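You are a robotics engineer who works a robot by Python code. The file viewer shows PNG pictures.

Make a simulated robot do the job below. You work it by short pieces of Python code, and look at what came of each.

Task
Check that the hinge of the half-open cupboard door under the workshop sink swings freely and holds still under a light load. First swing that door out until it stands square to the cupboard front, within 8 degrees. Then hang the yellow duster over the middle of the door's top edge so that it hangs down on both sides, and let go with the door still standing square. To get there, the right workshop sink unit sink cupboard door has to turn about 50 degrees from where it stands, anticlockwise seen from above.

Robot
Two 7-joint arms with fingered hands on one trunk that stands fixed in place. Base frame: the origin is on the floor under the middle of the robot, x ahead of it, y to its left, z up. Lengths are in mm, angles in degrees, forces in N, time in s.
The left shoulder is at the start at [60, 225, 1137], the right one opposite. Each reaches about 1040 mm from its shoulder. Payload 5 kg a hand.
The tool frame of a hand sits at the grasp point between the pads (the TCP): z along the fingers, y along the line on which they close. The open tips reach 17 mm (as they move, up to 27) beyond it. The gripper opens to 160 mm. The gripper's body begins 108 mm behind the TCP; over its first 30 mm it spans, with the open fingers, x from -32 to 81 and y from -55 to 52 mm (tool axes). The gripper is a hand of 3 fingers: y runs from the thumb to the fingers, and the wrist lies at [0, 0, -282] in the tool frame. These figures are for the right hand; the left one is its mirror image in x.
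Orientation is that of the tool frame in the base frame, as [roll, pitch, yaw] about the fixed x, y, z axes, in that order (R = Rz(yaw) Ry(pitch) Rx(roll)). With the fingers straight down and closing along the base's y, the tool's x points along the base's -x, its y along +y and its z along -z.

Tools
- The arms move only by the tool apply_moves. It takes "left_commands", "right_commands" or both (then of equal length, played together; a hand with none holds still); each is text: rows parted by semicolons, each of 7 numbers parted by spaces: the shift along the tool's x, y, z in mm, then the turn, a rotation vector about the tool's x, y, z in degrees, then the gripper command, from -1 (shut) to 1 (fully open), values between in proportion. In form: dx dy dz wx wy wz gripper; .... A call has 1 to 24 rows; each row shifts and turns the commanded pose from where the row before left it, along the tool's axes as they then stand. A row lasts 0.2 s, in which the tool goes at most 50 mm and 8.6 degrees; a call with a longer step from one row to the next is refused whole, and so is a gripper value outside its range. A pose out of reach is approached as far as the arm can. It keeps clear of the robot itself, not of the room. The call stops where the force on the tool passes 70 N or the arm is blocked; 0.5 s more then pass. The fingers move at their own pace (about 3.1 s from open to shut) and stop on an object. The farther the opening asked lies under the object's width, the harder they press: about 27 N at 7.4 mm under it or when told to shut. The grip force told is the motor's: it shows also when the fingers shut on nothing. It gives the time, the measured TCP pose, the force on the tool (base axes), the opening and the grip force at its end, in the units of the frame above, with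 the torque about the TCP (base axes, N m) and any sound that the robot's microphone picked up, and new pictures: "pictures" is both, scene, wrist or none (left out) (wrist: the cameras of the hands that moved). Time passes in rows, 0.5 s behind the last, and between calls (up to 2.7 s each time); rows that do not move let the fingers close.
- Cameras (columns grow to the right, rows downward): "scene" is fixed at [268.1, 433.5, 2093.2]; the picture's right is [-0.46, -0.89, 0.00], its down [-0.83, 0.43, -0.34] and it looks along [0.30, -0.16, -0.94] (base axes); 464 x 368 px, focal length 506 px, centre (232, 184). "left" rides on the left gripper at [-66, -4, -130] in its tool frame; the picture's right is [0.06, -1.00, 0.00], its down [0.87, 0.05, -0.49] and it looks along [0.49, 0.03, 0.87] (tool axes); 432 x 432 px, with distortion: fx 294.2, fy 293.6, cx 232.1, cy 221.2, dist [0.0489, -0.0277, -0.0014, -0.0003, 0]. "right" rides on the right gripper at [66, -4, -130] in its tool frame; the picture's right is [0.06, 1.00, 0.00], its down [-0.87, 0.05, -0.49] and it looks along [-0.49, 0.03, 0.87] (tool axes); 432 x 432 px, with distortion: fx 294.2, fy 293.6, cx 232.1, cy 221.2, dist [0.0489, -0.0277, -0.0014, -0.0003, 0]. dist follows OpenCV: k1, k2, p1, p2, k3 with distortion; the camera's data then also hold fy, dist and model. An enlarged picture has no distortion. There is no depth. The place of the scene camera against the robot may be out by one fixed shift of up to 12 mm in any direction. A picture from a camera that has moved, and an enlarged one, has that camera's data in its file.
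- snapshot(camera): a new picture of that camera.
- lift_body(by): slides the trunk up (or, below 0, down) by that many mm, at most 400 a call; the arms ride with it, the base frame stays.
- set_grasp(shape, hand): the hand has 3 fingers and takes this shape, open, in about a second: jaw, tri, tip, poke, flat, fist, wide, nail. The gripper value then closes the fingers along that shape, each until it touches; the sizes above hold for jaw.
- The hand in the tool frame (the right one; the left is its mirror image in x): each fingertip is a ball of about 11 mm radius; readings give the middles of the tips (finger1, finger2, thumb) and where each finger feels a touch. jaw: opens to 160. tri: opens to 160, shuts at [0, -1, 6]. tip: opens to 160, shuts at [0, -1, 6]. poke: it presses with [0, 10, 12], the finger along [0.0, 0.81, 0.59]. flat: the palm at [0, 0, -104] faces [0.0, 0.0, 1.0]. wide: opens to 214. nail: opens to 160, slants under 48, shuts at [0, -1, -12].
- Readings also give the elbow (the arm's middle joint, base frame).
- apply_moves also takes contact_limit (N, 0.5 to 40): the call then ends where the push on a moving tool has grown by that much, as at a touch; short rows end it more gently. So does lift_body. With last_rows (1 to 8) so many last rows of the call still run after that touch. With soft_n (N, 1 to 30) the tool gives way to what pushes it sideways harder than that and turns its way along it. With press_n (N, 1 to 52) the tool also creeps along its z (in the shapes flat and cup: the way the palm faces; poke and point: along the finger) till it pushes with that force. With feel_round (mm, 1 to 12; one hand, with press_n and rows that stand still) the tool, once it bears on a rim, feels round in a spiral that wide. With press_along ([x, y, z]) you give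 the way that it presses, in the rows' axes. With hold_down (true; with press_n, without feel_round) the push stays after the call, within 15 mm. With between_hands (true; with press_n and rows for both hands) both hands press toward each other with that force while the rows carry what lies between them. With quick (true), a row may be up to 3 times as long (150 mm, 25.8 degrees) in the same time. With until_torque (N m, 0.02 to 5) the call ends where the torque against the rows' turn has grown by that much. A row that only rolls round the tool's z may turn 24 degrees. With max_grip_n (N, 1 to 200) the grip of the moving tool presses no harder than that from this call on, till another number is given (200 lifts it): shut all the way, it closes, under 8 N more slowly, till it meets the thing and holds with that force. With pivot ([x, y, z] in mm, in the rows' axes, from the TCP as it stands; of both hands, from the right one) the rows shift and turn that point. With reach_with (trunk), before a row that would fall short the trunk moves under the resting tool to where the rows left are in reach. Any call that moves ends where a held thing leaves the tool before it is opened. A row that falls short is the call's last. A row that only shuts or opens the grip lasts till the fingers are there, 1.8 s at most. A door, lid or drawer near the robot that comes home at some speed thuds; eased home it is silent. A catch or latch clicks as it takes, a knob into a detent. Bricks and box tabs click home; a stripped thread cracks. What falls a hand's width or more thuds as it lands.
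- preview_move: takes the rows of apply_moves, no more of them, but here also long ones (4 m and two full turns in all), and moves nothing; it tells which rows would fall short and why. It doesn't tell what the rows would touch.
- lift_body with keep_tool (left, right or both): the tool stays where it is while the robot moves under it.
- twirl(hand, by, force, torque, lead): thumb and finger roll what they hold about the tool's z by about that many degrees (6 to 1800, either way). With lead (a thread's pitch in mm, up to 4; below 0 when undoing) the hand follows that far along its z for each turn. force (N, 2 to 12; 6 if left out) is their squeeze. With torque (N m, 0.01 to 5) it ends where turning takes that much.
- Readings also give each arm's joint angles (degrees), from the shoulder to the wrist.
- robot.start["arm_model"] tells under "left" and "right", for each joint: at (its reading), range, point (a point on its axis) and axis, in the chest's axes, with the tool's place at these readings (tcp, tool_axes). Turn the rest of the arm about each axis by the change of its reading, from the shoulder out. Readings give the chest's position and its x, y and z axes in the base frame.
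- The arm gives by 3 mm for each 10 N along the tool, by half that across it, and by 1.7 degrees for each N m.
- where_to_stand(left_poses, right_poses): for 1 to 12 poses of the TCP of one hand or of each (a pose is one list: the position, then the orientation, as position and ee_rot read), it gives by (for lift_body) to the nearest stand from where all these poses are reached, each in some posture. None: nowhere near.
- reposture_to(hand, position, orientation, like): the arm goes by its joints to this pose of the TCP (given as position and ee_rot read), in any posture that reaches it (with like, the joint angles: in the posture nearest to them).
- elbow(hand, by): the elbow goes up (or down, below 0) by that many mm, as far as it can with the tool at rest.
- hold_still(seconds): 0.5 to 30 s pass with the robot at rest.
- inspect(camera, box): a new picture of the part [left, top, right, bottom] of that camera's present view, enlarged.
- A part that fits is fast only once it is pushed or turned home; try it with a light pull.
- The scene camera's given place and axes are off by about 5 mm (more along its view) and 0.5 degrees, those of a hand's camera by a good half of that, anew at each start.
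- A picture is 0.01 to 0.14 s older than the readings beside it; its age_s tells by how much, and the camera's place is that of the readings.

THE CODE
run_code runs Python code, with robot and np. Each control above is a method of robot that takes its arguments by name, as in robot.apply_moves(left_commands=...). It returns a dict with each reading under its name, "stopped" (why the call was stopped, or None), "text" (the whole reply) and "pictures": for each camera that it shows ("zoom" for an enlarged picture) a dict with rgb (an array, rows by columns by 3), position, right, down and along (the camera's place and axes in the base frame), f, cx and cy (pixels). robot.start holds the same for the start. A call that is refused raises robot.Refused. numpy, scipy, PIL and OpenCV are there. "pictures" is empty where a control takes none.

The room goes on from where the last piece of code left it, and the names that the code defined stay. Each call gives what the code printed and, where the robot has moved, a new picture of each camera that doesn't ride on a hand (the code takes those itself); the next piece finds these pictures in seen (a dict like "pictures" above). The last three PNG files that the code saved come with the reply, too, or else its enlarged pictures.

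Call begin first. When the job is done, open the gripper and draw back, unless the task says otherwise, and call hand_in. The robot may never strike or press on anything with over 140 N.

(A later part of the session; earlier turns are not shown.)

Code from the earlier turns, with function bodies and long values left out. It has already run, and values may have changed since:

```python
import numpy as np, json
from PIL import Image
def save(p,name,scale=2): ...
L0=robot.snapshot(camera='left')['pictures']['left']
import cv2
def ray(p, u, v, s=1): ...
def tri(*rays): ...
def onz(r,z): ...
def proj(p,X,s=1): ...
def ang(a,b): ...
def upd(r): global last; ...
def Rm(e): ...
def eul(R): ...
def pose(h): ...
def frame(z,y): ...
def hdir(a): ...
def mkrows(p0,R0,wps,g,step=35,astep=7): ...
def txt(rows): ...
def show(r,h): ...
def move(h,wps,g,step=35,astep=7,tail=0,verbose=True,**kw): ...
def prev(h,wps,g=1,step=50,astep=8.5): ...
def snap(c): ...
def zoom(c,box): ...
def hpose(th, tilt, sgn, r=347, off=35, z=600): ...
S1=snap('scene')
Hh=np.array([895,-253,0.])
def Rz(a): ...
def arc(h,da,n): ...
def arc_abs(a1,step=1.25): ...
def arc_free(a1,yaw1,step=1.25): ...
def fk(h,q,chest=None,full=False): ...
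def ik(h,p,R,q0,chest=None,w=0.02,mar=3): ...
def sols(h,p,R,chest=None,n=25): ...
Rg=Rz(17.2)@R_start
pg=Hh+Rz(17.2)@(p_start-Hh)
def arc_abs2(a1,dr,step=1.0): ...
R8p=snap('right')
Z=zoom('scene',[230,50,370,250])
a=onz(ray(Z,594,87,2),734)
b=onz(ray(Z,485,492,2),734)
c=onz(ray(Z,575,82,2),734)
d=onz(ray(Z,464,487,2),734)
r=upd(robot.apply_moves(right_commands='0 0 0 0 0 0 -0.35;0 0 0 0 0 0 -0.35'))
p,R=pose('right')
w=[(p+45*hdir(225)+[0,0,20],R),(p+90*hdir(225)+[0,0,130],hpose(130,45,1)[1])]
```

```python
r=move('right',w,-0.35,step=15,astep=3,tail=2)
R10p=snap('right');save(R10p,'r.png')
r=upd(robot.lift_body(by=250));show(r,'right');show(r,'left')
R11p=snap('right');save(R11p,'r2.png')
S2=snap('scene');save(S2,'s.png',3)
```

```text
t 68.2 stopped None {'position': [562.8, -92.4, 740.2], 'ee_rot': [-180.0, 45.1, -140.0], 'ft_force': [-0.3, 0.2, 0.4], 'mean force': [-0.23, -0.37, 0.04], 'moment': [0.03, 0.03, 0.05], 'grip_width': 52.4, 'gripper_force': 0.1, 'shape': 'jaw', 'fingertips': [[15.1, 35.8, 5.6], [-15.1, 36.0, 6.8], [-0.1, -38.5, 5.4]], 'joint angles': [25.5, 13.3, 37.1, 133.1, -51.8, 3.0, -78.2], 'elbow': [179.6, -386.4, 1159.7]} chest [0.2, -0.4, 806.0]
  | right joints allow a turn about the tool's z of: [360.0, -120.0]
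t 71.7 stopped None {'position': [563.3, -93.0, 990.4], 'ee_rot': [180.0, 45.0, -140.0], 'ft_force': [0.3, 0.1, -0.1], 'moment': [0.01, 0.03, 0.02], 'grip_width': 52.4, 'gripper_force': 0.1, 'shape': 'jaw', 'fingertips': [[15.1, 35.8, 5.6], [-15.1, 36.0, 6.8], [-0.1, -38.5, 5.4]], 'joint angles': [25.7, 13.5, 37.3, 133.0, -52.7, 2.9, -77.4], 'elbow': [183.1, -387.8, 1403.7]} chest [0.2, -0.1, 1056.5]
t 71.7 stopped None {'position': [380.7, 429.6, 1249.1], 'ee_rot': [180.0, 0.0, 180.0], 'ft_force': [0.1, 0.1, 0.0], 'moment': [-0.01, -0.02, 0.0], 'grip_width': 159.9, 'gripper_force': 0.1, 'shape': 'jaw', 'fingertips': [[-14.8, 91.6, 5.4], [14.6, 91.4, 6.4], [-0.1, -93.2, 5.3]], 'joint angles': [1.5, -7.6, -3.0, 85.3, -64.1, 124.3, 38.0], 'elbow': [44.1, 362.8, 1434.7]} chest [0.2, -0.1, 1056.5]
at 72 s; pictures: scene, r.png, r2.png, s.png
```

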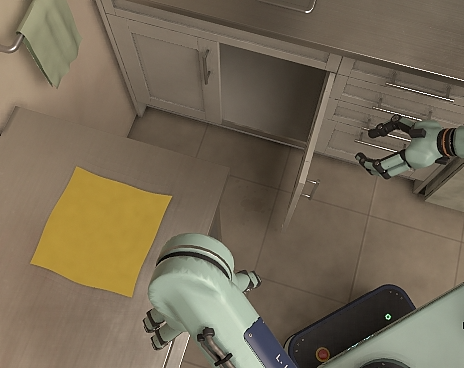

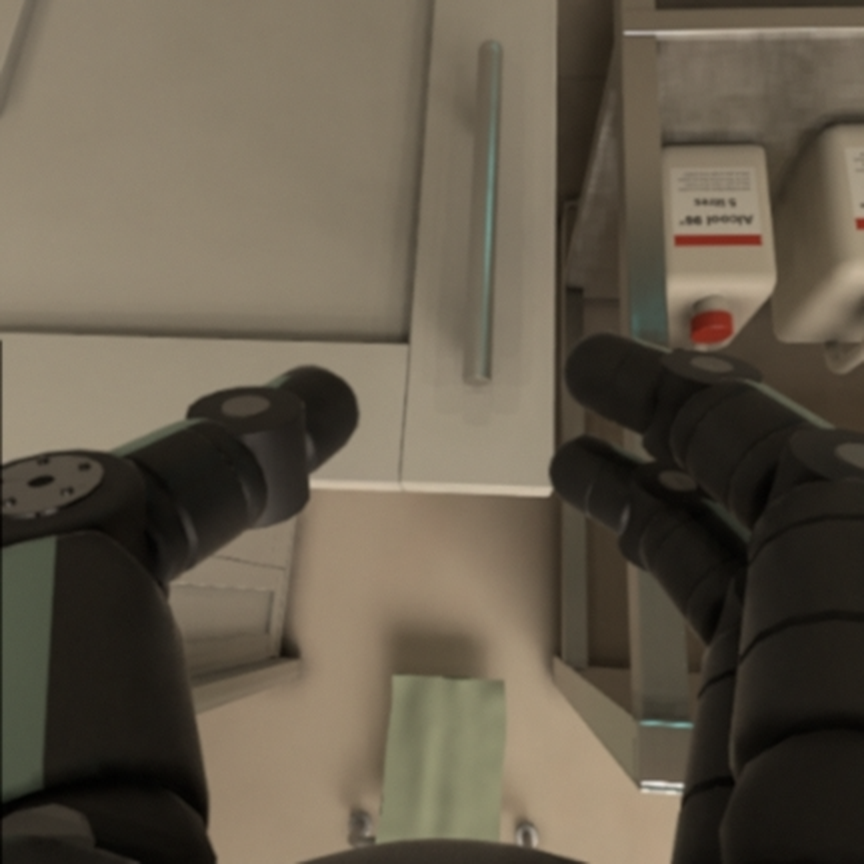

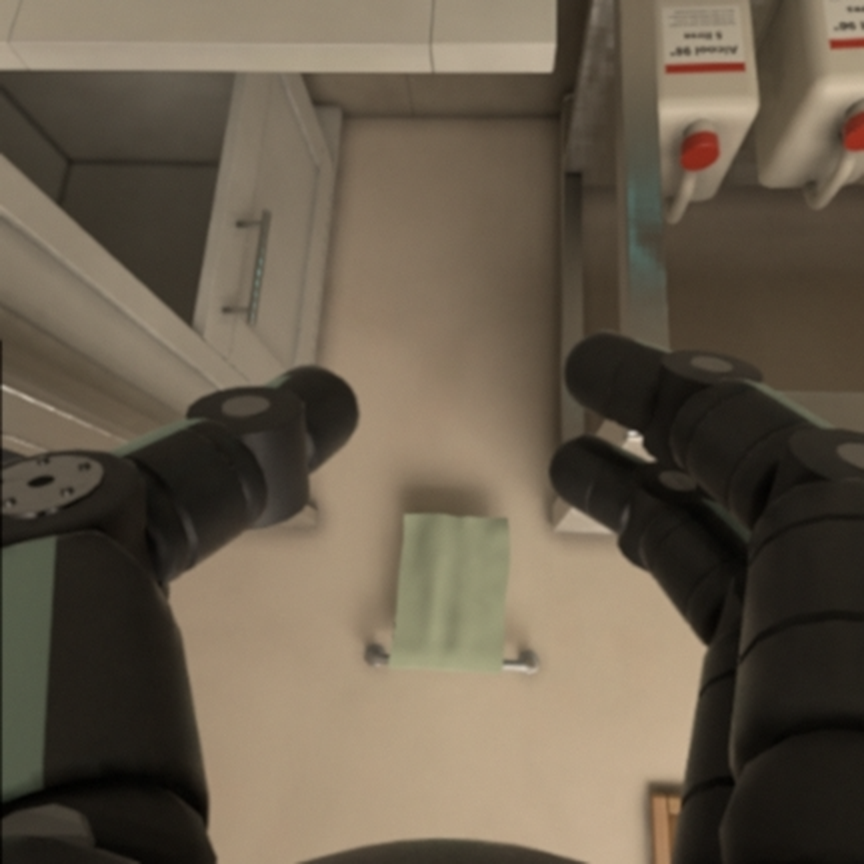

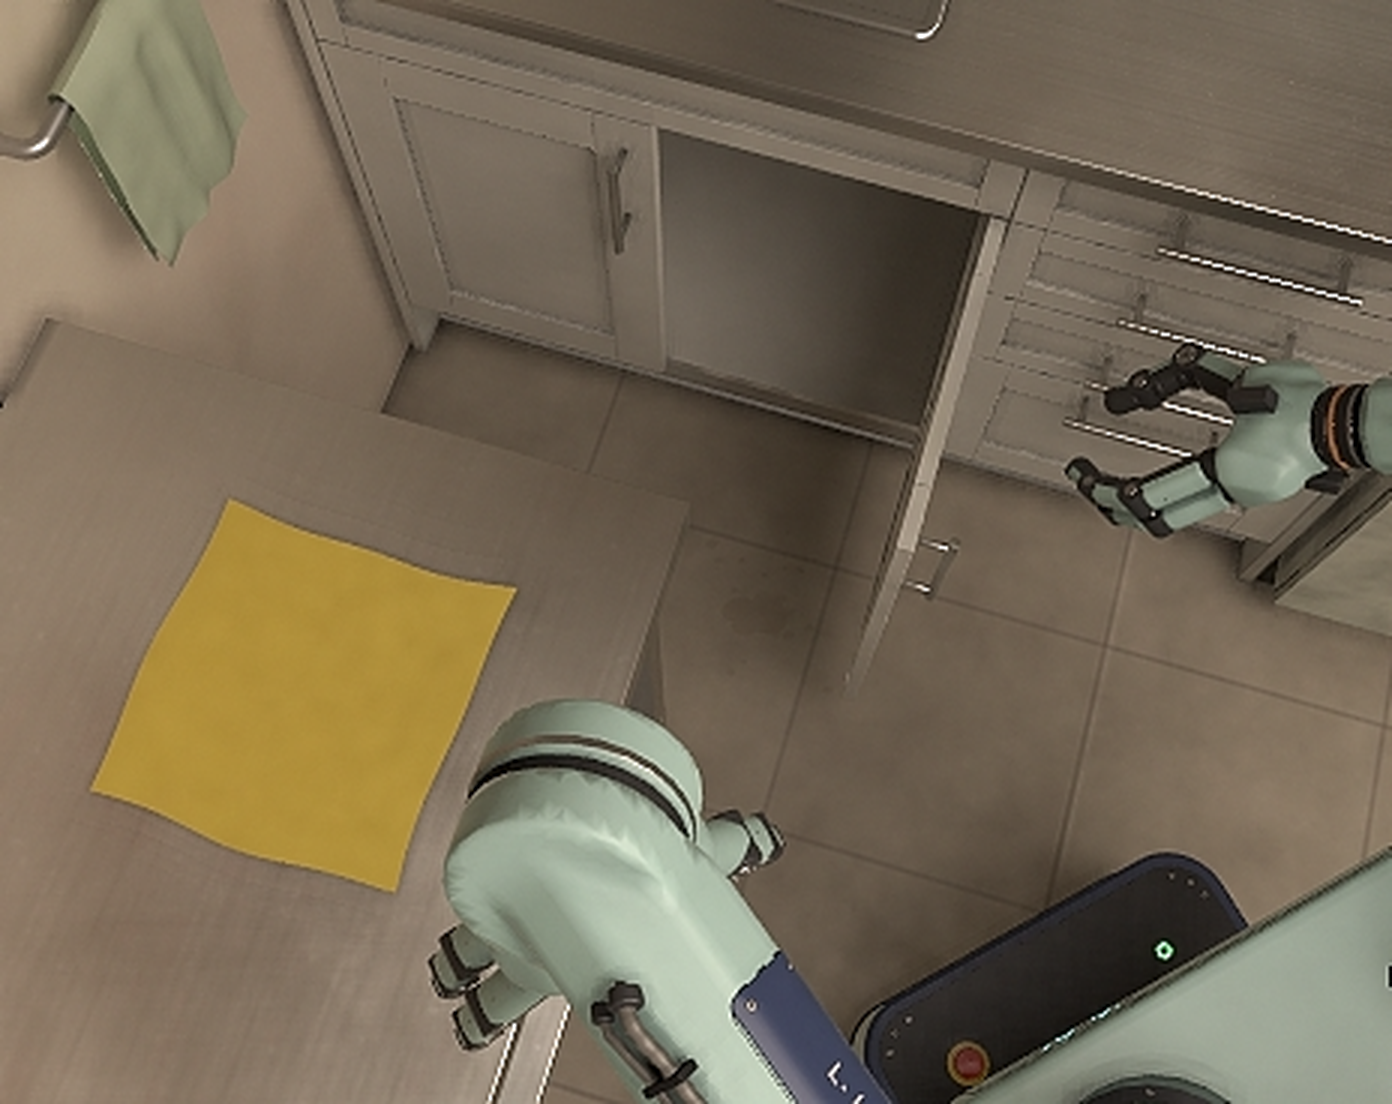

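```python
for n,obs in [('free top outer',[(R10p,551,487,2),(R11p,556,41,2),(Z,485,492,2)]),('free top inner',[(R11p,554,72,2),(Z,464,487,2),(R10p,548,496,2)]),('free top outer handonly',[(R10p,551,487,2),(R11p,556,41,2)]),('stile',[(R10p,402,483,2),(R11p,431,42,2)])]:
    print(n,*tri(*[ray(*o) for o in obs]))
wR=[(np.array([430,-400,980.]),hpose(130,60,1)[1])]
prev('right',wR,1,step=25,astep=4)
RL=frame([0,0,-1],hdir(45))
prev('left',[([640,510,1060],RL)],1)
```

```text
free top outer [618.   15.  733.6] [3.9 5.5 8.8]
free top inner [629.5  27.6 734.7] [6.1 9.5 4.4]
free top outer handonly [624.8  17.1 732.6] [0. 0.]
stile [672.7 -31.1 733.2] [0.9 0.9]
14 every row is in reach
right fingertips at the last pose, as now bent (base frame): [[400.0, -379.0, 967.0], [419.0, -361.0, 981.0], [457.0, -428.0, 975.0]]
7 every row is in reach
left fingertips at the last pose, as now bent (base frame): [[716.0, 563.0, 1055.0], [694.0, 584.0, 1055.0], [576.0, 444.0, 1056.0]]
at 72 s; pictures: scene
```

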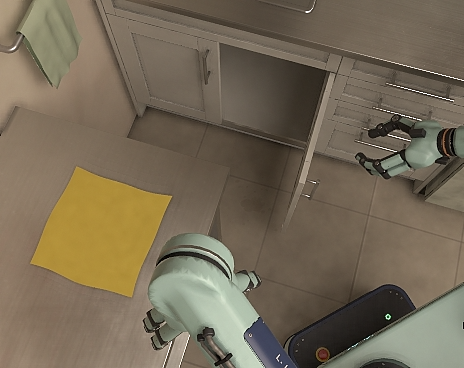

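```python
r=move('right',wR,1,step=25,astep=4,tail=2)
R12p=snap('right');save(R12p,'r.png')
r=move('left',[([690,470,1130],RL)],1,tail=2)
L1p=snap('left');save(L1p,'l1.png')
r=move('left',[([620,500,1020],RL)],1,tail=2)
L2p=snap('left');save(L2p,'l2.png')
```

```text
t 75.3 stopped None {'position': [431.0, -400.6, 978.6], 'ee_rot': [179.7, 30.2, -139.9], 'ft_force': [0.2, 0.8, 0.1], 'mean force': [-0.33, -0.5, 0.15], 'moment': [-0.02, -0.01, 0.03], 'grip_width': 159.6, 'gripper_force': 0.1, 'shape': 'jaw', 'fingertips': [[15.1, 91.7, 5.9], [-15.3, 91.6, 6.0], [-0.1, -91.9, 4.7]], 'joint angles': [121.2, 35.0, 109.8, 126.9, -51.9, 55.9, -142.2], 'elbow': [-21.2, -534.1, 1300.0]} chest [0.4, 0.2, 1056.6]
  | right joints allow a turn about the tool's z of: [330.0, -40.0]
t 78.1 stopped None {'position': [684.1, 467.8, 1133.5], 'ee_rot': [179.8, 0.2, 136.0], 'ft_force': [-0.7, -0.4, -0.4], 'moment': [0.05, 0.0, -0.02], 'grip_width': 159.9, 'gripper_force': 0.0, 'shape': 'jaw', 'fingertips': [[-14.8, 91.6, 5.4], [14.6, 91.4, 6.4], [-0.1, -93.2, 5.3]], 'joint angles': [8.4, 51.5, -11.3, 10.6, -71.0, 147.4, -33.7], 'elbow': [392.1, 353.3, 1243.2]} chest [-0.1, 0.1, 1056.8]
  | left hand out of reach, approached as far as the arm can: row 10 (row 10: the arm is stretched; short by 7.0 mm and 1.0 degrees)
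  | left joints allow a turn about the tool's z of: [150.0, -210.0]
t 80.2 stopped None {'position': [620.4, 499.0, 1019.6], 'ee_rot': [-179.8, -0.3, 135.0], 'ft_force': [0.0, 0.4, 0.4], 'mean force': [-0.2, 0.72, -0.58], 'moment': [0.01, 0.02, -0.01], 'grip_width': 159.9, 'gripper_force': 0.0, 'shape': 'jaw', 'fingertips': [[-14.8, 91.6, 5.4], [14.6, 91.4, 6.4], [-0.1, -93.2, 5.3]], 'joint angles': [17.7, 29.5, 0.9, 67.7, -47.9, 92.8, 3.8], 'elbow': [282.6, 403.0, 1342.7]} chest [0.4, -0.6, 1056.7]
  | left joints allow a turn about the tool's z of: [180.0, -180.0]
at 80 s; pictures: scene, r.png, l1.png, l2.png
```

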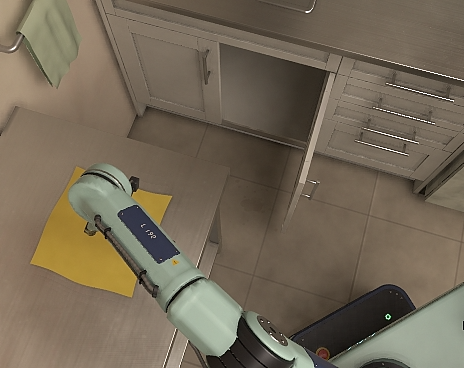

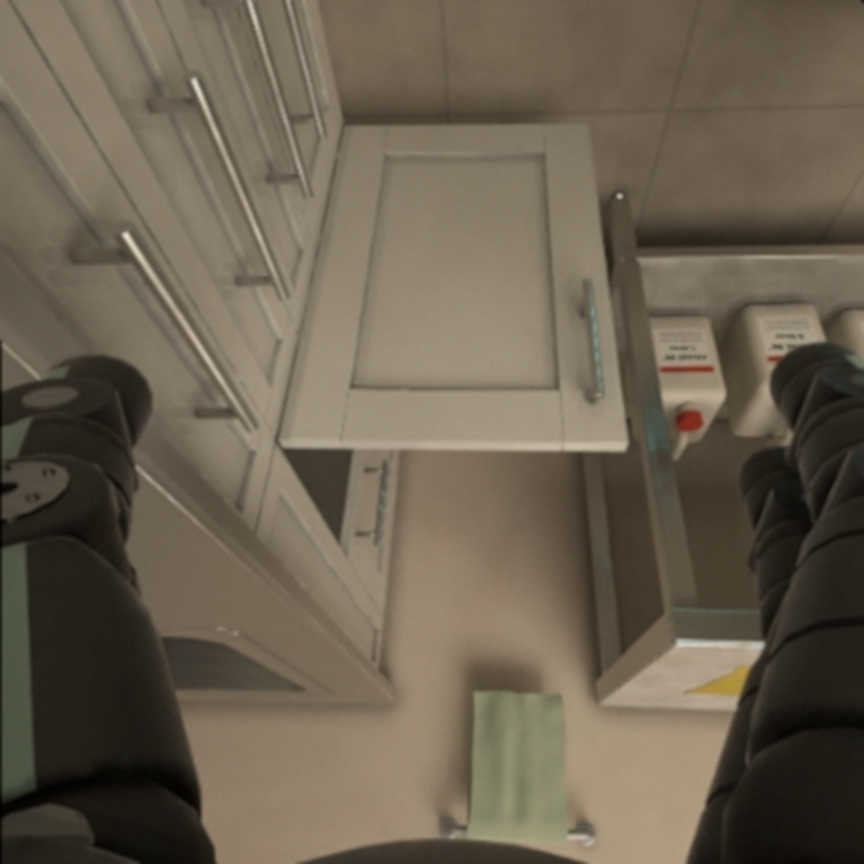

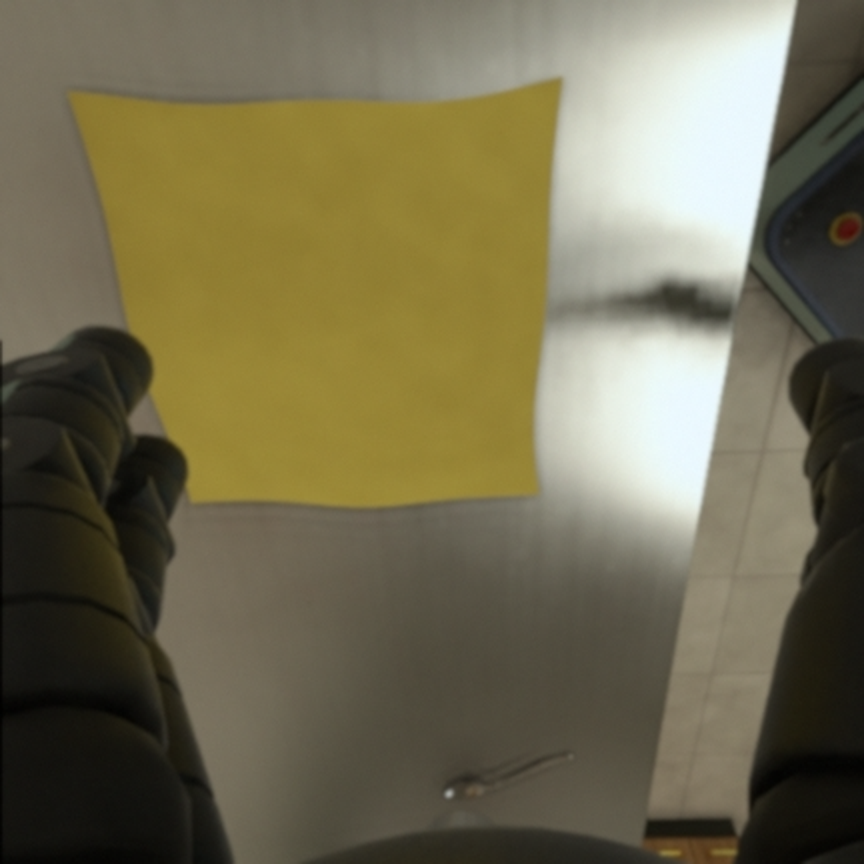

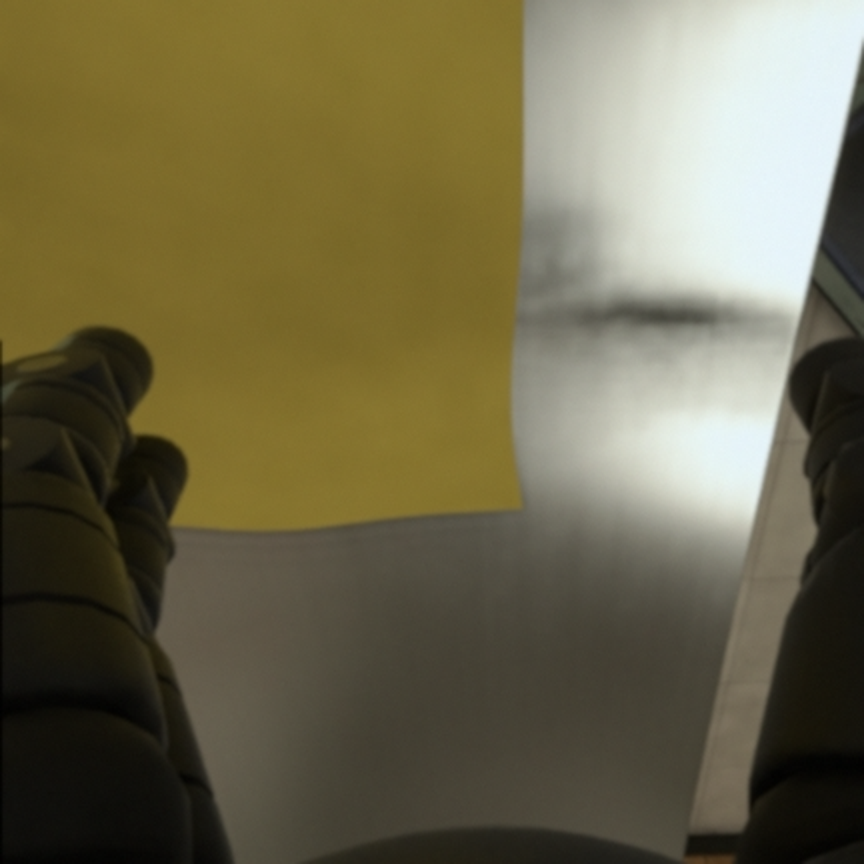

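```python
for n,obs in [('d3',[(L0,254,333,2),(L1p,540,494,2),(L2p,523,510,2)]),('d3s',[(L0,254,333,2),(L1p,540,494,2),(L2p,523,510,2),(S1,396,891,3)]),('d4',[(L1p,563,77,2),(S1,516,588,3)]),('d1',[(L1p,68,90,2),(S1,231,499,3)]),('d2',[(L1p,190,502,2),(S1,92,790,3)]),
  ('door free',[(R10p,551,487,2),(R11p,556,41,2),(R12p,628,446,2)])]:
    print(n,*tri(*[ray(*o) for o in obs]))
for z in (870,880):
    print(z,[onz(ray(L1p,*uv,2),z) for uv in [(540,494),(563,77),(68,90),(190,502),(547,300)]])
print(onz(ray(R12p,281,441,2),733.5),onz(ray(R12p,628,446,2),733.5))
```

```text
d3 [525.6 559.3 911.1] [2.4 0.9 1.7]
d3s [515.1 568.7 889.8] [4.5 1.9 2.1 1.6]
d4 [698.2 376.9 889.8] [3.9 3.9]
d1 [898.7 566.4 864.1] [2.8 2.8]
d2 [703.7 756.5 886.2] [3.1 3.1]
door free [625.2  17.4 733. ] [0.5 0.6 1. ]
870 [array([501.6, 576.7, 870. ]), array([697.3, 370.6, 870. ]), array([899.1, 565.3, 870. ]), array([705.2, 773.8, 870. ]), array([612.3, 463.5, 870. ])]
880 [array([507.3, 572.7, 880. ]), array([698.1, 371.8, 880. ]), array([894.8, 561.6, 880. ]), array([705.7, 764.8, 880. ]), array([615.2, 462.3, 880. ])]
[ 889.5 -252.4  733.5] [626.   18.3 733.5]
at 80 s; pictures: none, as the robot has not moved
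```

```python
G=30/80-1
r=move('left',[([635,498,960],RL)],G,step=15,tail=6)
L3p=snap('left');save(L3p,'l1.png')
```

```text
t 82.8 stopped None {'position': [634.5, 498.3, 959.3], 'ee_rot': [-179.9, 0.2, 135.0], 'ft_force': [0.0, 0.1, -0.3], 'mean force': [0.2, -0.01, -0.14], 'moment': [-0.02, -0.04, -0.01], 'grip_width': 33.4, 'gripper_force': 1.9, 'shape': 'jaw', 'fingertips': [[-15.0, 25.2, 6.2], [15.0, 25.3, 6.1], [0.0, -30.3, 5.2]], 'joint angles': [19.3, 33.3, 1.1, 70.3, -44.9, 84.2, 8.0], 'elbow': [298.5, 410.7, 1324.6]} chest [0.4, -0.5, 1056.7]
  | left joints allow a turn about the tool's z of: [190.0, -260.0]
at 83 s; pictures: scene, l1.png
```

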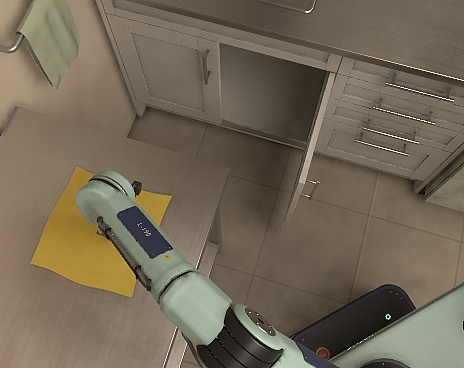

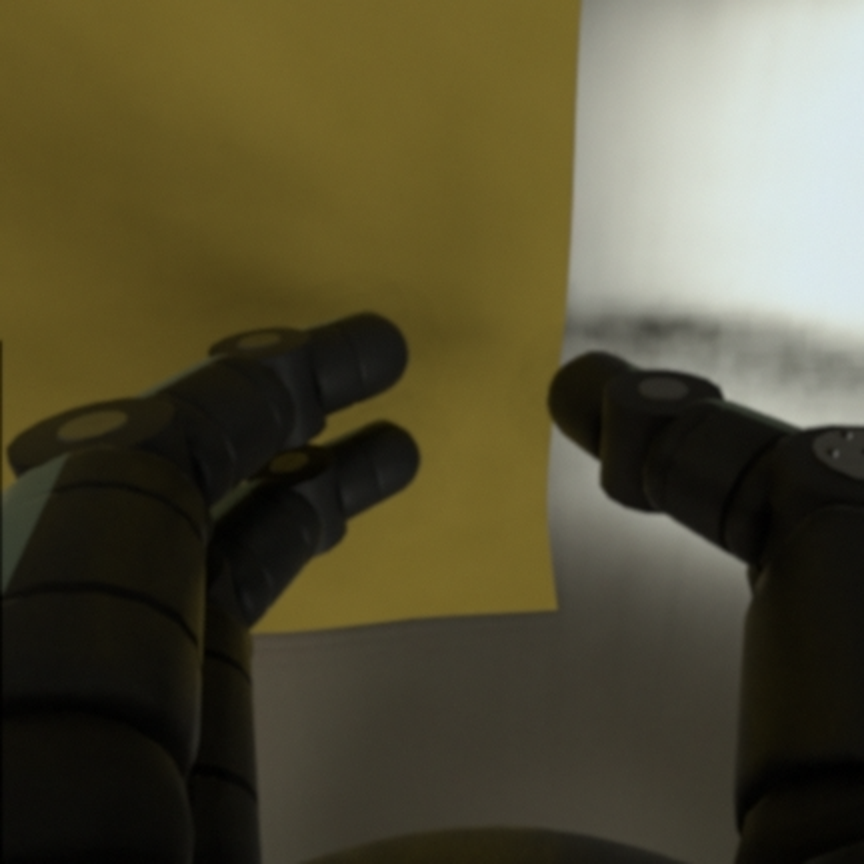

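```python
print(tri(ray(L0,254,333,2),ray(L1p,540,494,2),ray(L2p,523,510,2),ray(L3p,557,609,2)))
r=move('left',[([636,499,935],RL)],G,step=8,contact_limit=3,verbose=False)
if not r['stopped']:
    r=move('left',[([636,499,885],RL)],G,step=2.5,contact_limit=3)
else: show(r,'left')
L4p=snap('left');save(L4p,'l1.png')
```

```text
(array([522.8, 562.1, 904.5]), array([2.6, 1.4, 1.8, 1.1]))
t 86.5 stopped stopped in row 9 (left hand): the force on the tool changed by as much as was asked; the commanded pose now lies on the row's line, as far along as the tool got {'position': [636.6, 499.8, 919.6], 'ee_rot': [179.6, 0.0, 135.0], 'ft_force': [0.0, -0.7, 2.3], 'moment': [0.01, 0.0, -0.01], 'grip_width': 30.0, 'gripper_force': 0.0, 'shape': 'jaw', 'fingertips': [[-15.0, 25.2, 6.2], [15.0, 25.3, 6.1], [-0.8, -26.9, 4.6]], 'joint angles': [20.4, 35.3, 0.9, 73.1, -43.4, 77.8, 11.1], 'elbow': [306.6, 416.0, 1307.5]} chest [0.3, -0.6, 1056.7]
  | left joints allow a turn about the tool's z of: [190.0, -260.0]
  | stopped in row 9 (left hand): the force on the tool changed by as much as was asked; the commanded pose now lies on the row's line, as far along as the tool got
at 86 s; pictures: scene, l1.png
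```

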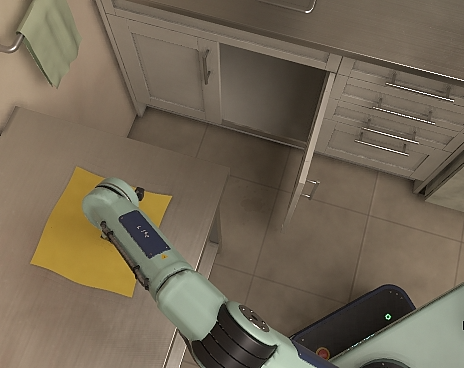

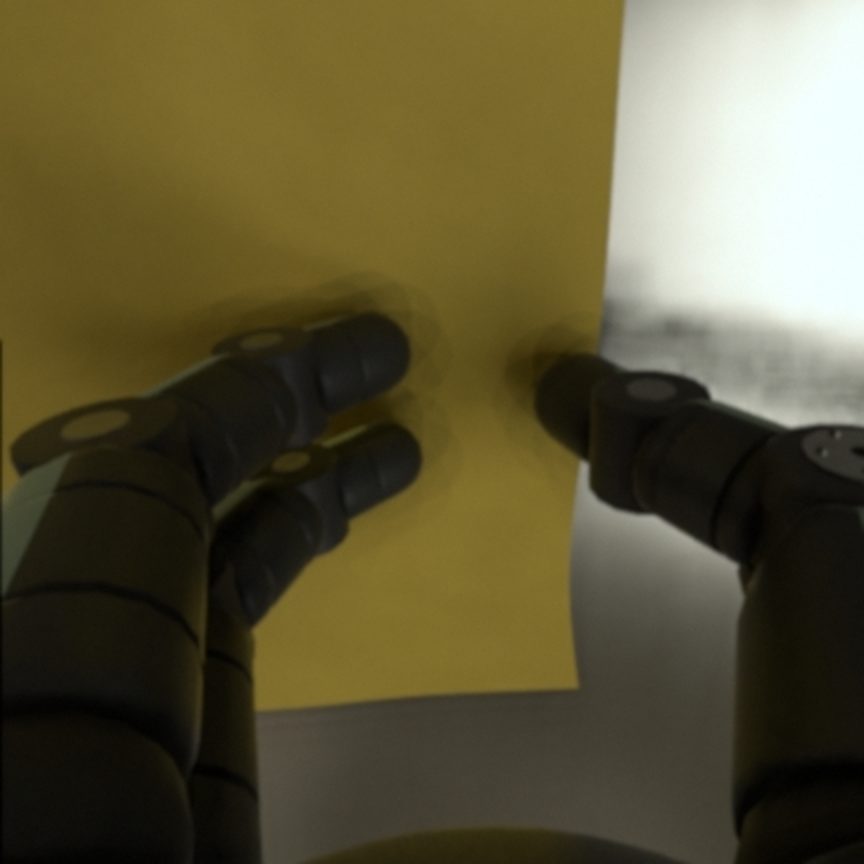

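```python
print([onz(ray(L1p,*uv,2),902) for uv in [(540,494),(563,77),(68,90),(190,502)]])
r=move('left',[([636.6,499.8,926],RL),([642,501,926],RL),([642,501,920.5],RL)],G,step=4,tail=1,verbose=False)
r=upd(robot.apply_moves(left_commands=txt([[0,0,0,0,0,0,G]]*5),press_n=5));show(r,'left')
r=upd(robot.apply_moves(left_commands=txt([[0,0,0,0,0,0,-1]]*5),press_n=5,max_grip_n=25));show(r,'left')
L5p=snap('left');save(L5p,'l1.png')
```

```text
[array([519.9, 563.9, 902. ]), array([699.8, 374.5, 902. ]), array([885.2, 553.4, 902. ]), array([706.9, 745. , 902. ])]
t 89.3 stopped None {'position': [641.1, 500.0, 919.3], 'ee_rot': [-179.7, 0.2, 134.9], 'ft_force': [-0.9, -0.3, 5.7], 'mean force': [-0.53, -0.11, 3.93], 'moment': [-0.07, 0.12, -0.02], 'grip_width': 29.8, 'gripper_force': 0.0, 'shape': 'jaw', 'fingertips': [[-15.5, 26.5, 5.9], [15.0, 25.3, 6.1], [-0.8, -26.9, 4.6]], 'joint angles': [20.4, 36.5, 0.8, 71.0, -43.2, 79.4, 9.9], 'elbow': [310.2, 415.3, 1307.4]} chest [-0.0, -0.7, 1056.7]
  | left joints allow a turn about the tool's z of: [190.0, -260.0]
t 90.8 stopped None {'position': [641.2, 500.7, 918.9], 'ee_rot': [180.0, 0.3, 134.9], 'ft_force': [0.1, 1.2, 6.3], 'mean force': [-0.31, -0.12, 5.54], 'moment': [-0.05, -0.01, 0.02], 'grip_width': 0.0, 'gripper_force': 0.1, 'shape': 'jaw', 'fingertips': [[-15.4, 11.2, 6.8], [14.6, 8.9, 6.9], [-0.8, -10.3, 4.9]], 'joint angles': [20.4, 36.3, 0.8, 71.2, -43.2, 79.0, 10.1], 'elbow': [312.6, 414.6, 1306.9]} chest [-0.0, -0.7, 1056.7]
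  | left joints allow a turn about the tool's z of: [190.0, -260.0]
at 92 s; pictures: scene, l1.png
```

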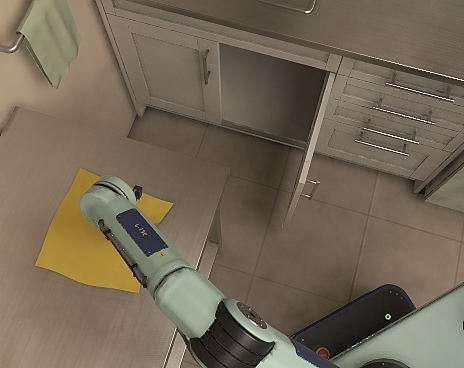

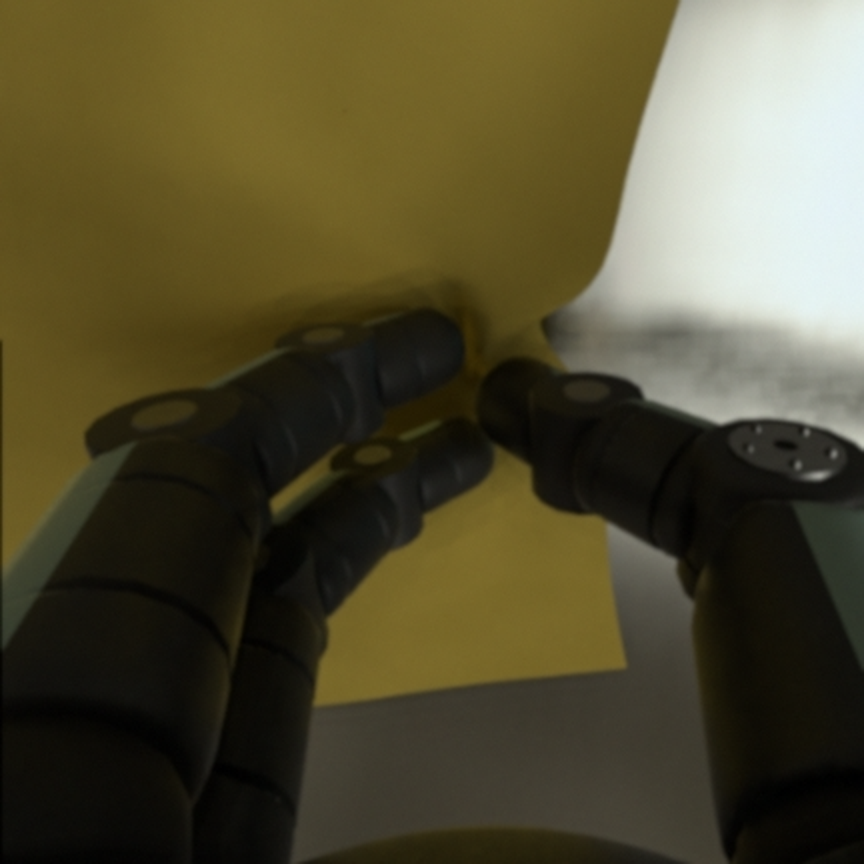

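```python
r=upd(robot.apply_moves(left_commands=txt([[0,0,0,0,0,0,-1]]*4)));show(r,'left')
p,R=pose('left')
r=move('left',[(p+[0,0,40],RL)],-1,step=5,tail=2)
L5p=snap('left');save(L5p,'l1.png')
```

```text
t 92.6 stopped None {'position': [640.7, 500.0, 918.1], 'ee_rot': [-179.9, 0.2, 134.9], 'ft_force': [0.5, -0.5, 2.6], 'mean force': [0.16, 0.6, 3.06], 'moment': [-0.04, -0.03, 0.02], 'grip_width': 0.0, 'gripper_force': 25.0, 'shape': 'jaw', 'fingertips': [[-15.2, 6.3, 4.8], [15.0, 2.1, 4.1], [-0.7, -5.7, 2.0]], 'joint angles': [20.4, 36.4, 0.8, 71.2, -43.2, 79.0, 10.1], 'elbow': [313.2, 416.0, 1307.8]} chest [0.2, -0.6, 1056.7]
  | left joints allow a turn about the tool's z of: [190.0, -260.0]
t 94.7 stopped None {'position': [641.7, 500.0, 957.0], 'ee_rot': [-179.8, -0.2, 134.9], 'ft_force': [0.5, -0.1, 0.1], 'mean force': [-0.07, 0.14, 0.1], 'moment': [-0.01, -0.02, 0.02], 'grip_width': 0.0, 'gripper_force': 25.4, 'shape': 'jaw', 'fingertips': [[-14.9, -0.8, 2.8], [15.4, 3.1, 5.4], [0.0, -4.1, 1.7]], 'joint angles': [18.6, 34.9, 0.0, 67.9, -44.9, 85.6, 7.0], 'elbow': [310.2, 407.2, 1316.6]} chest [0.4, -0.5, 1056.7]
  | left joints allow a turn about the tool's z of: [180.0, -260.0]
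at 95 s; pictures: scene, l1.png
```

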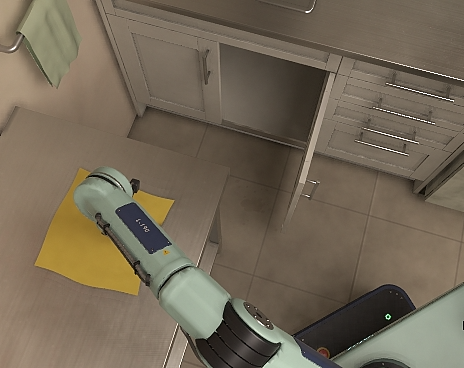

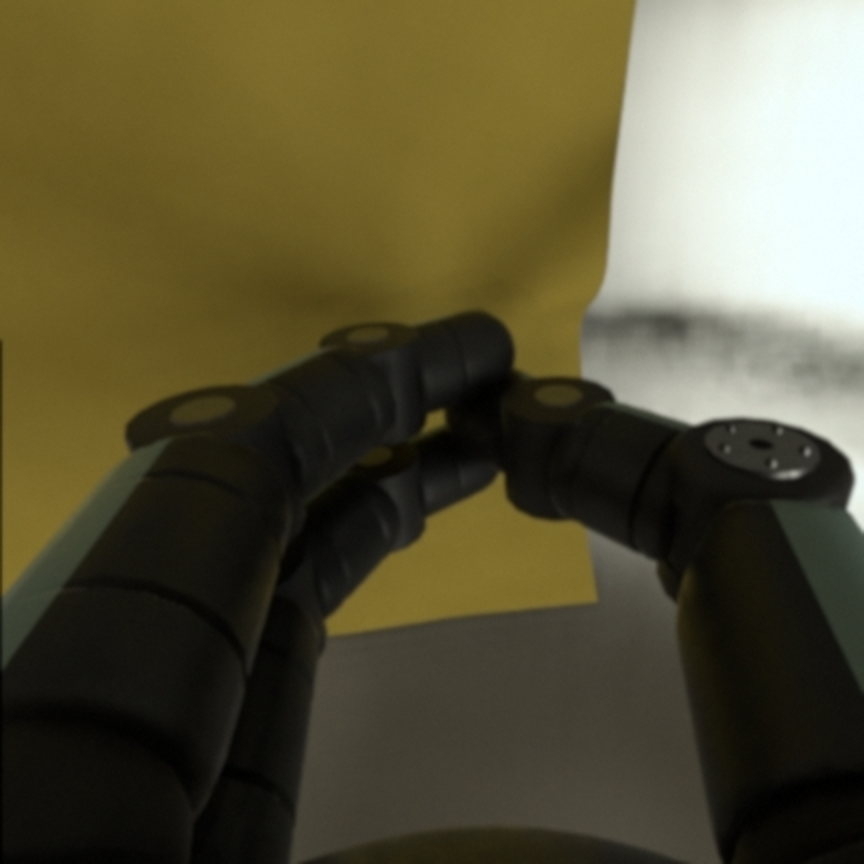

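```python
G=62/80-1
r=move('left',[([655,490,1075],RL)],G,step=20,tail=3)
L6p=snap('left');save(L6p,'l1.png')
def yellow(p):
    hsv=cv2.cvtColor(np.asarray(p['rgb']).astype(np.uint8),cv2.COLOR_RGB2HSV)
    return (hsv[...,0]>17)&(hsv[...,0]<35)&(hsv[...,1]>130)&(hsv[...,2]>50)
def ortho(p,c,z,half=200,res=0.5,az=45):
    # top view: right = -hdir(az+90), up = hdir(az)
    n=int(2*half/res);g=(np.arange(n)-n/2)*res
    U,V=np.meshgrid(g,g)
    X=np.array([c[0],c[1],z])+U[...,None]*(-hdir(az+90))-V[...,None]*hdir(az)
    uv=proj(p,X.reshape(-1,3)).reshape(2,n,n).astype(np.float32)
    im=cv2.remap(np.asarray(p['rgb']).astype(np.uint8),uv[0],uv[1],cv2.INTER_CUBIC)
    for k in range(-half,half+1,50):
        i=int(n/2+k/res);cv2.line(im,(i,0),(i,n),(255,255,255) if k==0 else (90,90,160),1);cv2.line(im,(0,i),(n,i),(255,255,255) if k==0 else (90,90,160),1)
    return im
Image.fromarray(ortho(L6p,(641,500),902)).save('o.png')
```

```text
t 96.6 stopped None {'position': [655.6, 490.1, 1075.6], 'ee_rot': [-179.8, -0.1, 134.9], 'ft_force': [-0.7, 1.3, -0.3], 'mean force': [-0.08, -0.02, 0.44], 'moment': [0.0, 0.0, -0.02], 'grip_width': 61.2, 'gripper_force': 0.1, 'shape': 'jaw', 'fingertips': [[-14.9, 40.6, 5.5], [15.4, 40.6, 6.6], [-0.3, -43.5, 4.9]], 'joint angles': [12.2, 35.5, -3.4, 49.4, -52.6, 109.4, -5.9], 'elbow': [318.6, 381.6, 1324.6]} chest [0.4, -0.6, 1056.7]
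  | left joints allow a turn about the tool's z of: [170.0, -190.0]
at 97 s; pictures: scene, l1.png, o.png
```

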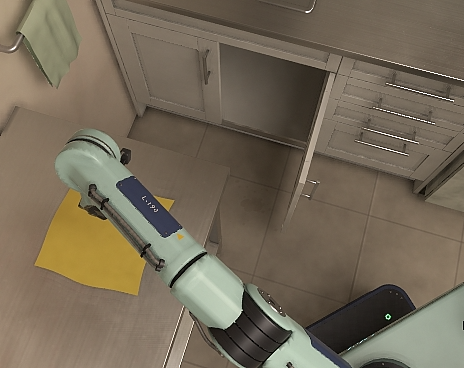

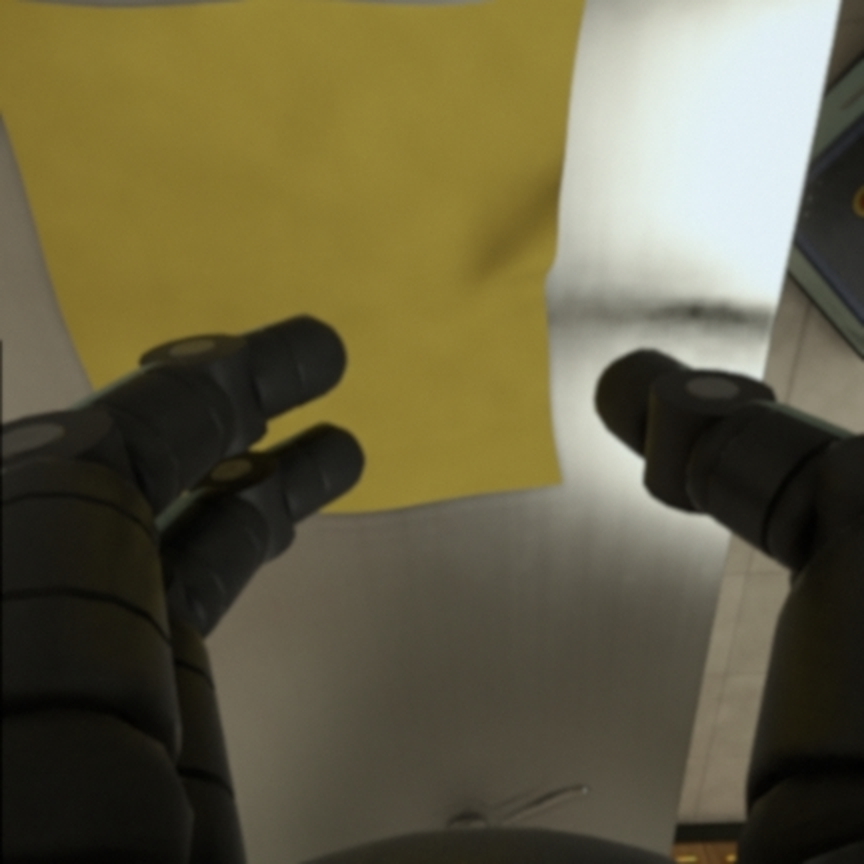

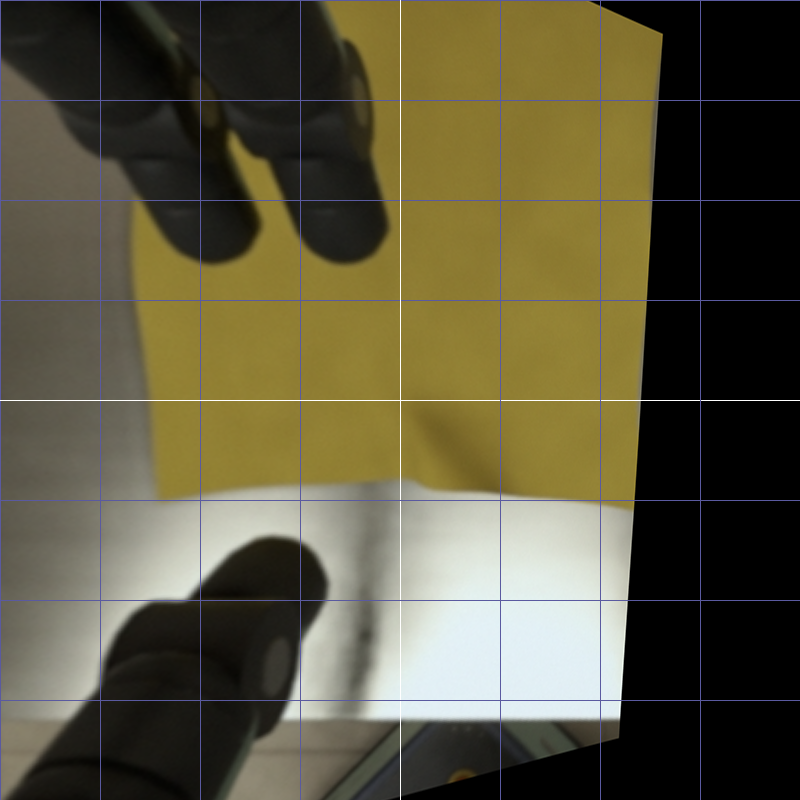

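```python
c=np.array([641,500,0.])+16*hdir(45)
r=move('left',[(c+[0,0,935],RL)],G,step=25,tail=1,verbose=False)
r=move('left',[(c+[0,0,915],RL)],G,step=2.5,contact_limit=3)
r=upd(robot.apply_moves(left_commands=txt([[0,0,0,0,0,0,G]]*5),press_n=8));show(r,'left')
La=snap('left');save(La,'l0.png')
r=upd(robot.apply_moves(left_commands=txt([[0,0,0,0,0,0,-1]]*10),press_n=8,max_grip_n=25));show(r,'left')
L5p=snap('left');save(L5p,'l1.png')
```

```text
t 100.6 stopped stopped in row 9 (left hand): the force on the tool changed by as much as was asked; the commanded pose now lies on the row's line, as far along as the tool got {'position': [653.7, 512.0, 919.4], 'ee_rot': [179.7, 0.1, 135.0], 'ft_force': [-0.9, -0.6, 0.8], 'moment': [0.03, 0.0, 0.05], 'grip_width': 61.5, 'gripper_force': 0.1, 'shape': 'jaw', 'fingertips': [[-14.9, 40.6, 5.5], [15.4, 40.6, 6.6], [-0.3, -43.5, 4.9]], 'joint angles': [20.4, 38.5, 0.1, 66.6, -43.6, 81.3, 7.9], 'elbow': [322.6, 415.7, 1294.2]} chest [-1.6, 0.9, 1055.5]
  | left joints allow a turn about the tool's z of: [190.0, -260.0]
  | stopped in row 9 (left hand): the force on the tool changed by as much as was asked; the commanded pose now lies on the row's line, as far along as the tool got
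t 102.1 stopped None {'position': [653.5, 511.8, 919.1], 'ee_rot': [179.9, 0.1, 135.0], 'ft_force': [-0.9, 0.3, 7.8], 'mean force': [-0.55, 0.39, 6.41], 'moment': [-0.14, 0.18, -0.01], 'grip_width': 61.6, 'gripper_force': 0.0, 'shape': 'jaw', 'fingertips': [[-14.7, 41.5, 6.2], [14.9, 42.7, 5.5], [-0.3, -43.5, 4.9]], 'joint angles': [20.4, 38.6, 0.1, 66.4, -43.5, 81.5, 7.7], 'elbow': [324.9, 414.1, 1295.2]} chest [-1.9, 0.6, 1055.5]
  | left joints allow a turn about the tool's z of: [190.0, -260.0]
t 104.6 stopped None {'position': [653.7, 510.7, 919.7], 'ee_rot': [179.9, 0.2, 135.0], 'ft_force': [-0.4, 0.1, 9.0], 'mean force': [-0.58, -0.49, 7.8], 'moment': [-0.13, 0.11, -0.02], 'grip_width': 9.4, 'gripper_force': 0.0, 'shape': 'jaw', 'fingertips': [[-14.3, 14.2, 6.7], [14.7, 16.8, 5.4], [0.6, -17.3, 5.1]], 'joint angles': [20.4, 38.6, 0.2, 66.4, -43.5, 81.6, 7.7], 'elbow': [320.9, 417.3, 1292.8]} chest [-2.0, 0.5, 1055.5]
  | left joints allow a turn about the tool's z of: [190.0, -260.0]
at 105 s; pictures: scene, l0.png, l1.png
```

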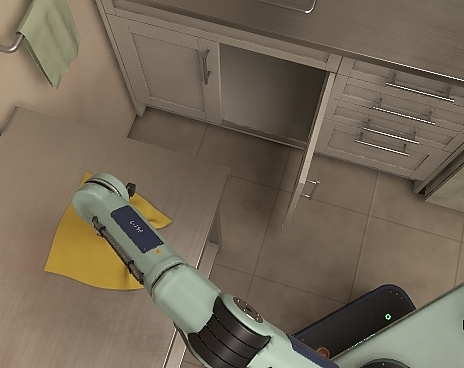

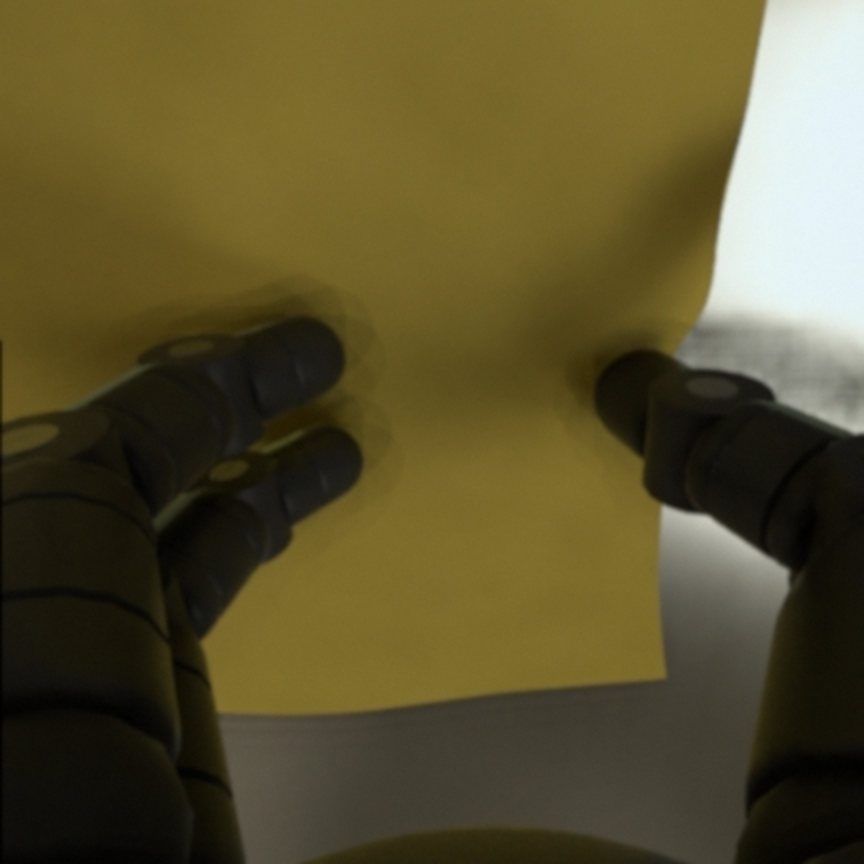

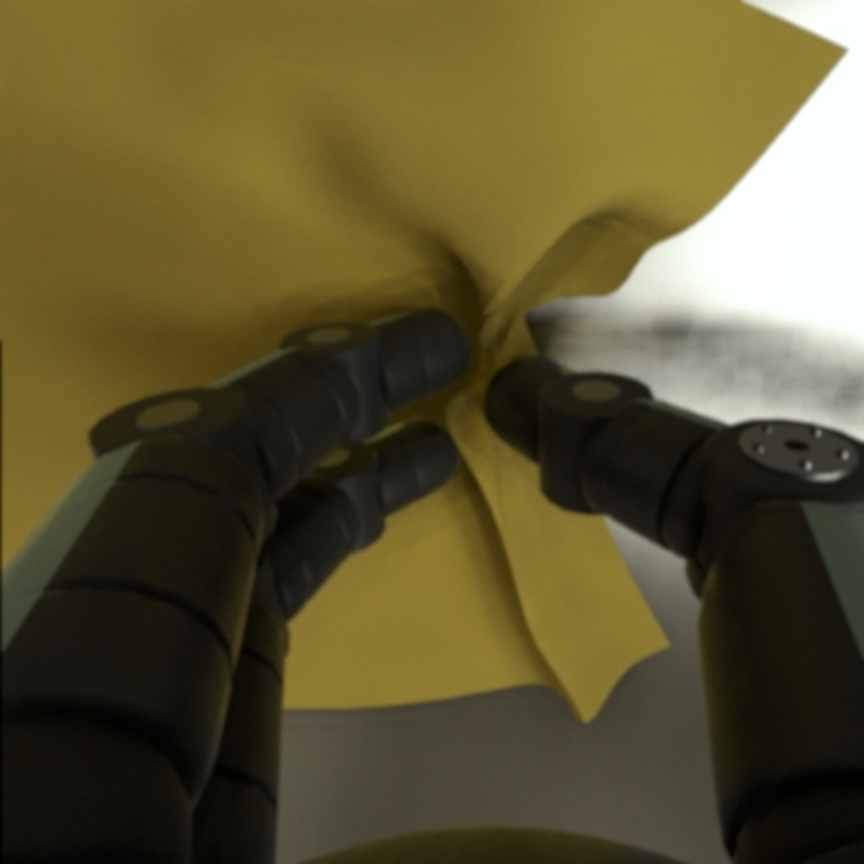

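```python
r=upd(robot.apply_moves(left_commands=txt([[0,0,0,0,0,0,-1]]*8)));show(r,'left')
La=snap('left');save(La,'l0.png')
p,R=pose('left')
r=move('left',[(p+[0,0,40],RL)],-1,step=5,tail=2)
L5p=snap('left');save(L5p,'l1.png')
```

```text
t 107.4 stopped None {'position': [653.8, 512.6, 918.4], 'ee_rot': [179.6, 0.2, 134.9], 'ft_force': [0.3, 0.4, 6.8], 'mean force': [0.08, 0.27, 6.42], 'moment': [-0.08, -0.05, 0.02], 'grip_width': 0.1, 'gripper_force': 24.9, 'shape': 'jaw', 'fingertips': [[-14.5, 2.4, 5.9], [15.4, 3.2, 5.4], [0.0, -12.6, 3.7]], 'joint angles': [20.5, 38.5, 0.2, 66.7, -43.4, 80.9, 8.0], 'elbow': [322.5, 418.3, 1295.7]} chest [-1.8, 0.6, 1055.5]
  | left joints allow a turn about the tool's z of: [190.0, -260.0]
t 109.6 stopped None {'position': [653.0, 511.8, 955.9], 'ee_rot': [-179.6, -0.3, 135.3], 'ft_force': [1.1, 0.9, 0.2], 'mean force': [0.03, 0.05, 0.17], 'moment': [0.03, 0.04, -0.02], 'grip_width': 0.1, 'gripper_force': 25.1, 'shape': 'jaw', 'fingertips': [[-14.5, 2.4, 5.9], [15.4, 3.2, 5.4], [0.0, -12.6, 3.7]], 'joint angles': [18.8, 37.8, -0.8, 62.4, -45.1, 88.5, 4.3], 'elbow': [319.4, 408.7, 1301.0]} chest [-1.7, 0.9, 1055.5]
  | left joints allow a turn about the tool's z of: [180.0, -260.0]
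at 110 s; pictures: scene, l0.png, l1.png
```

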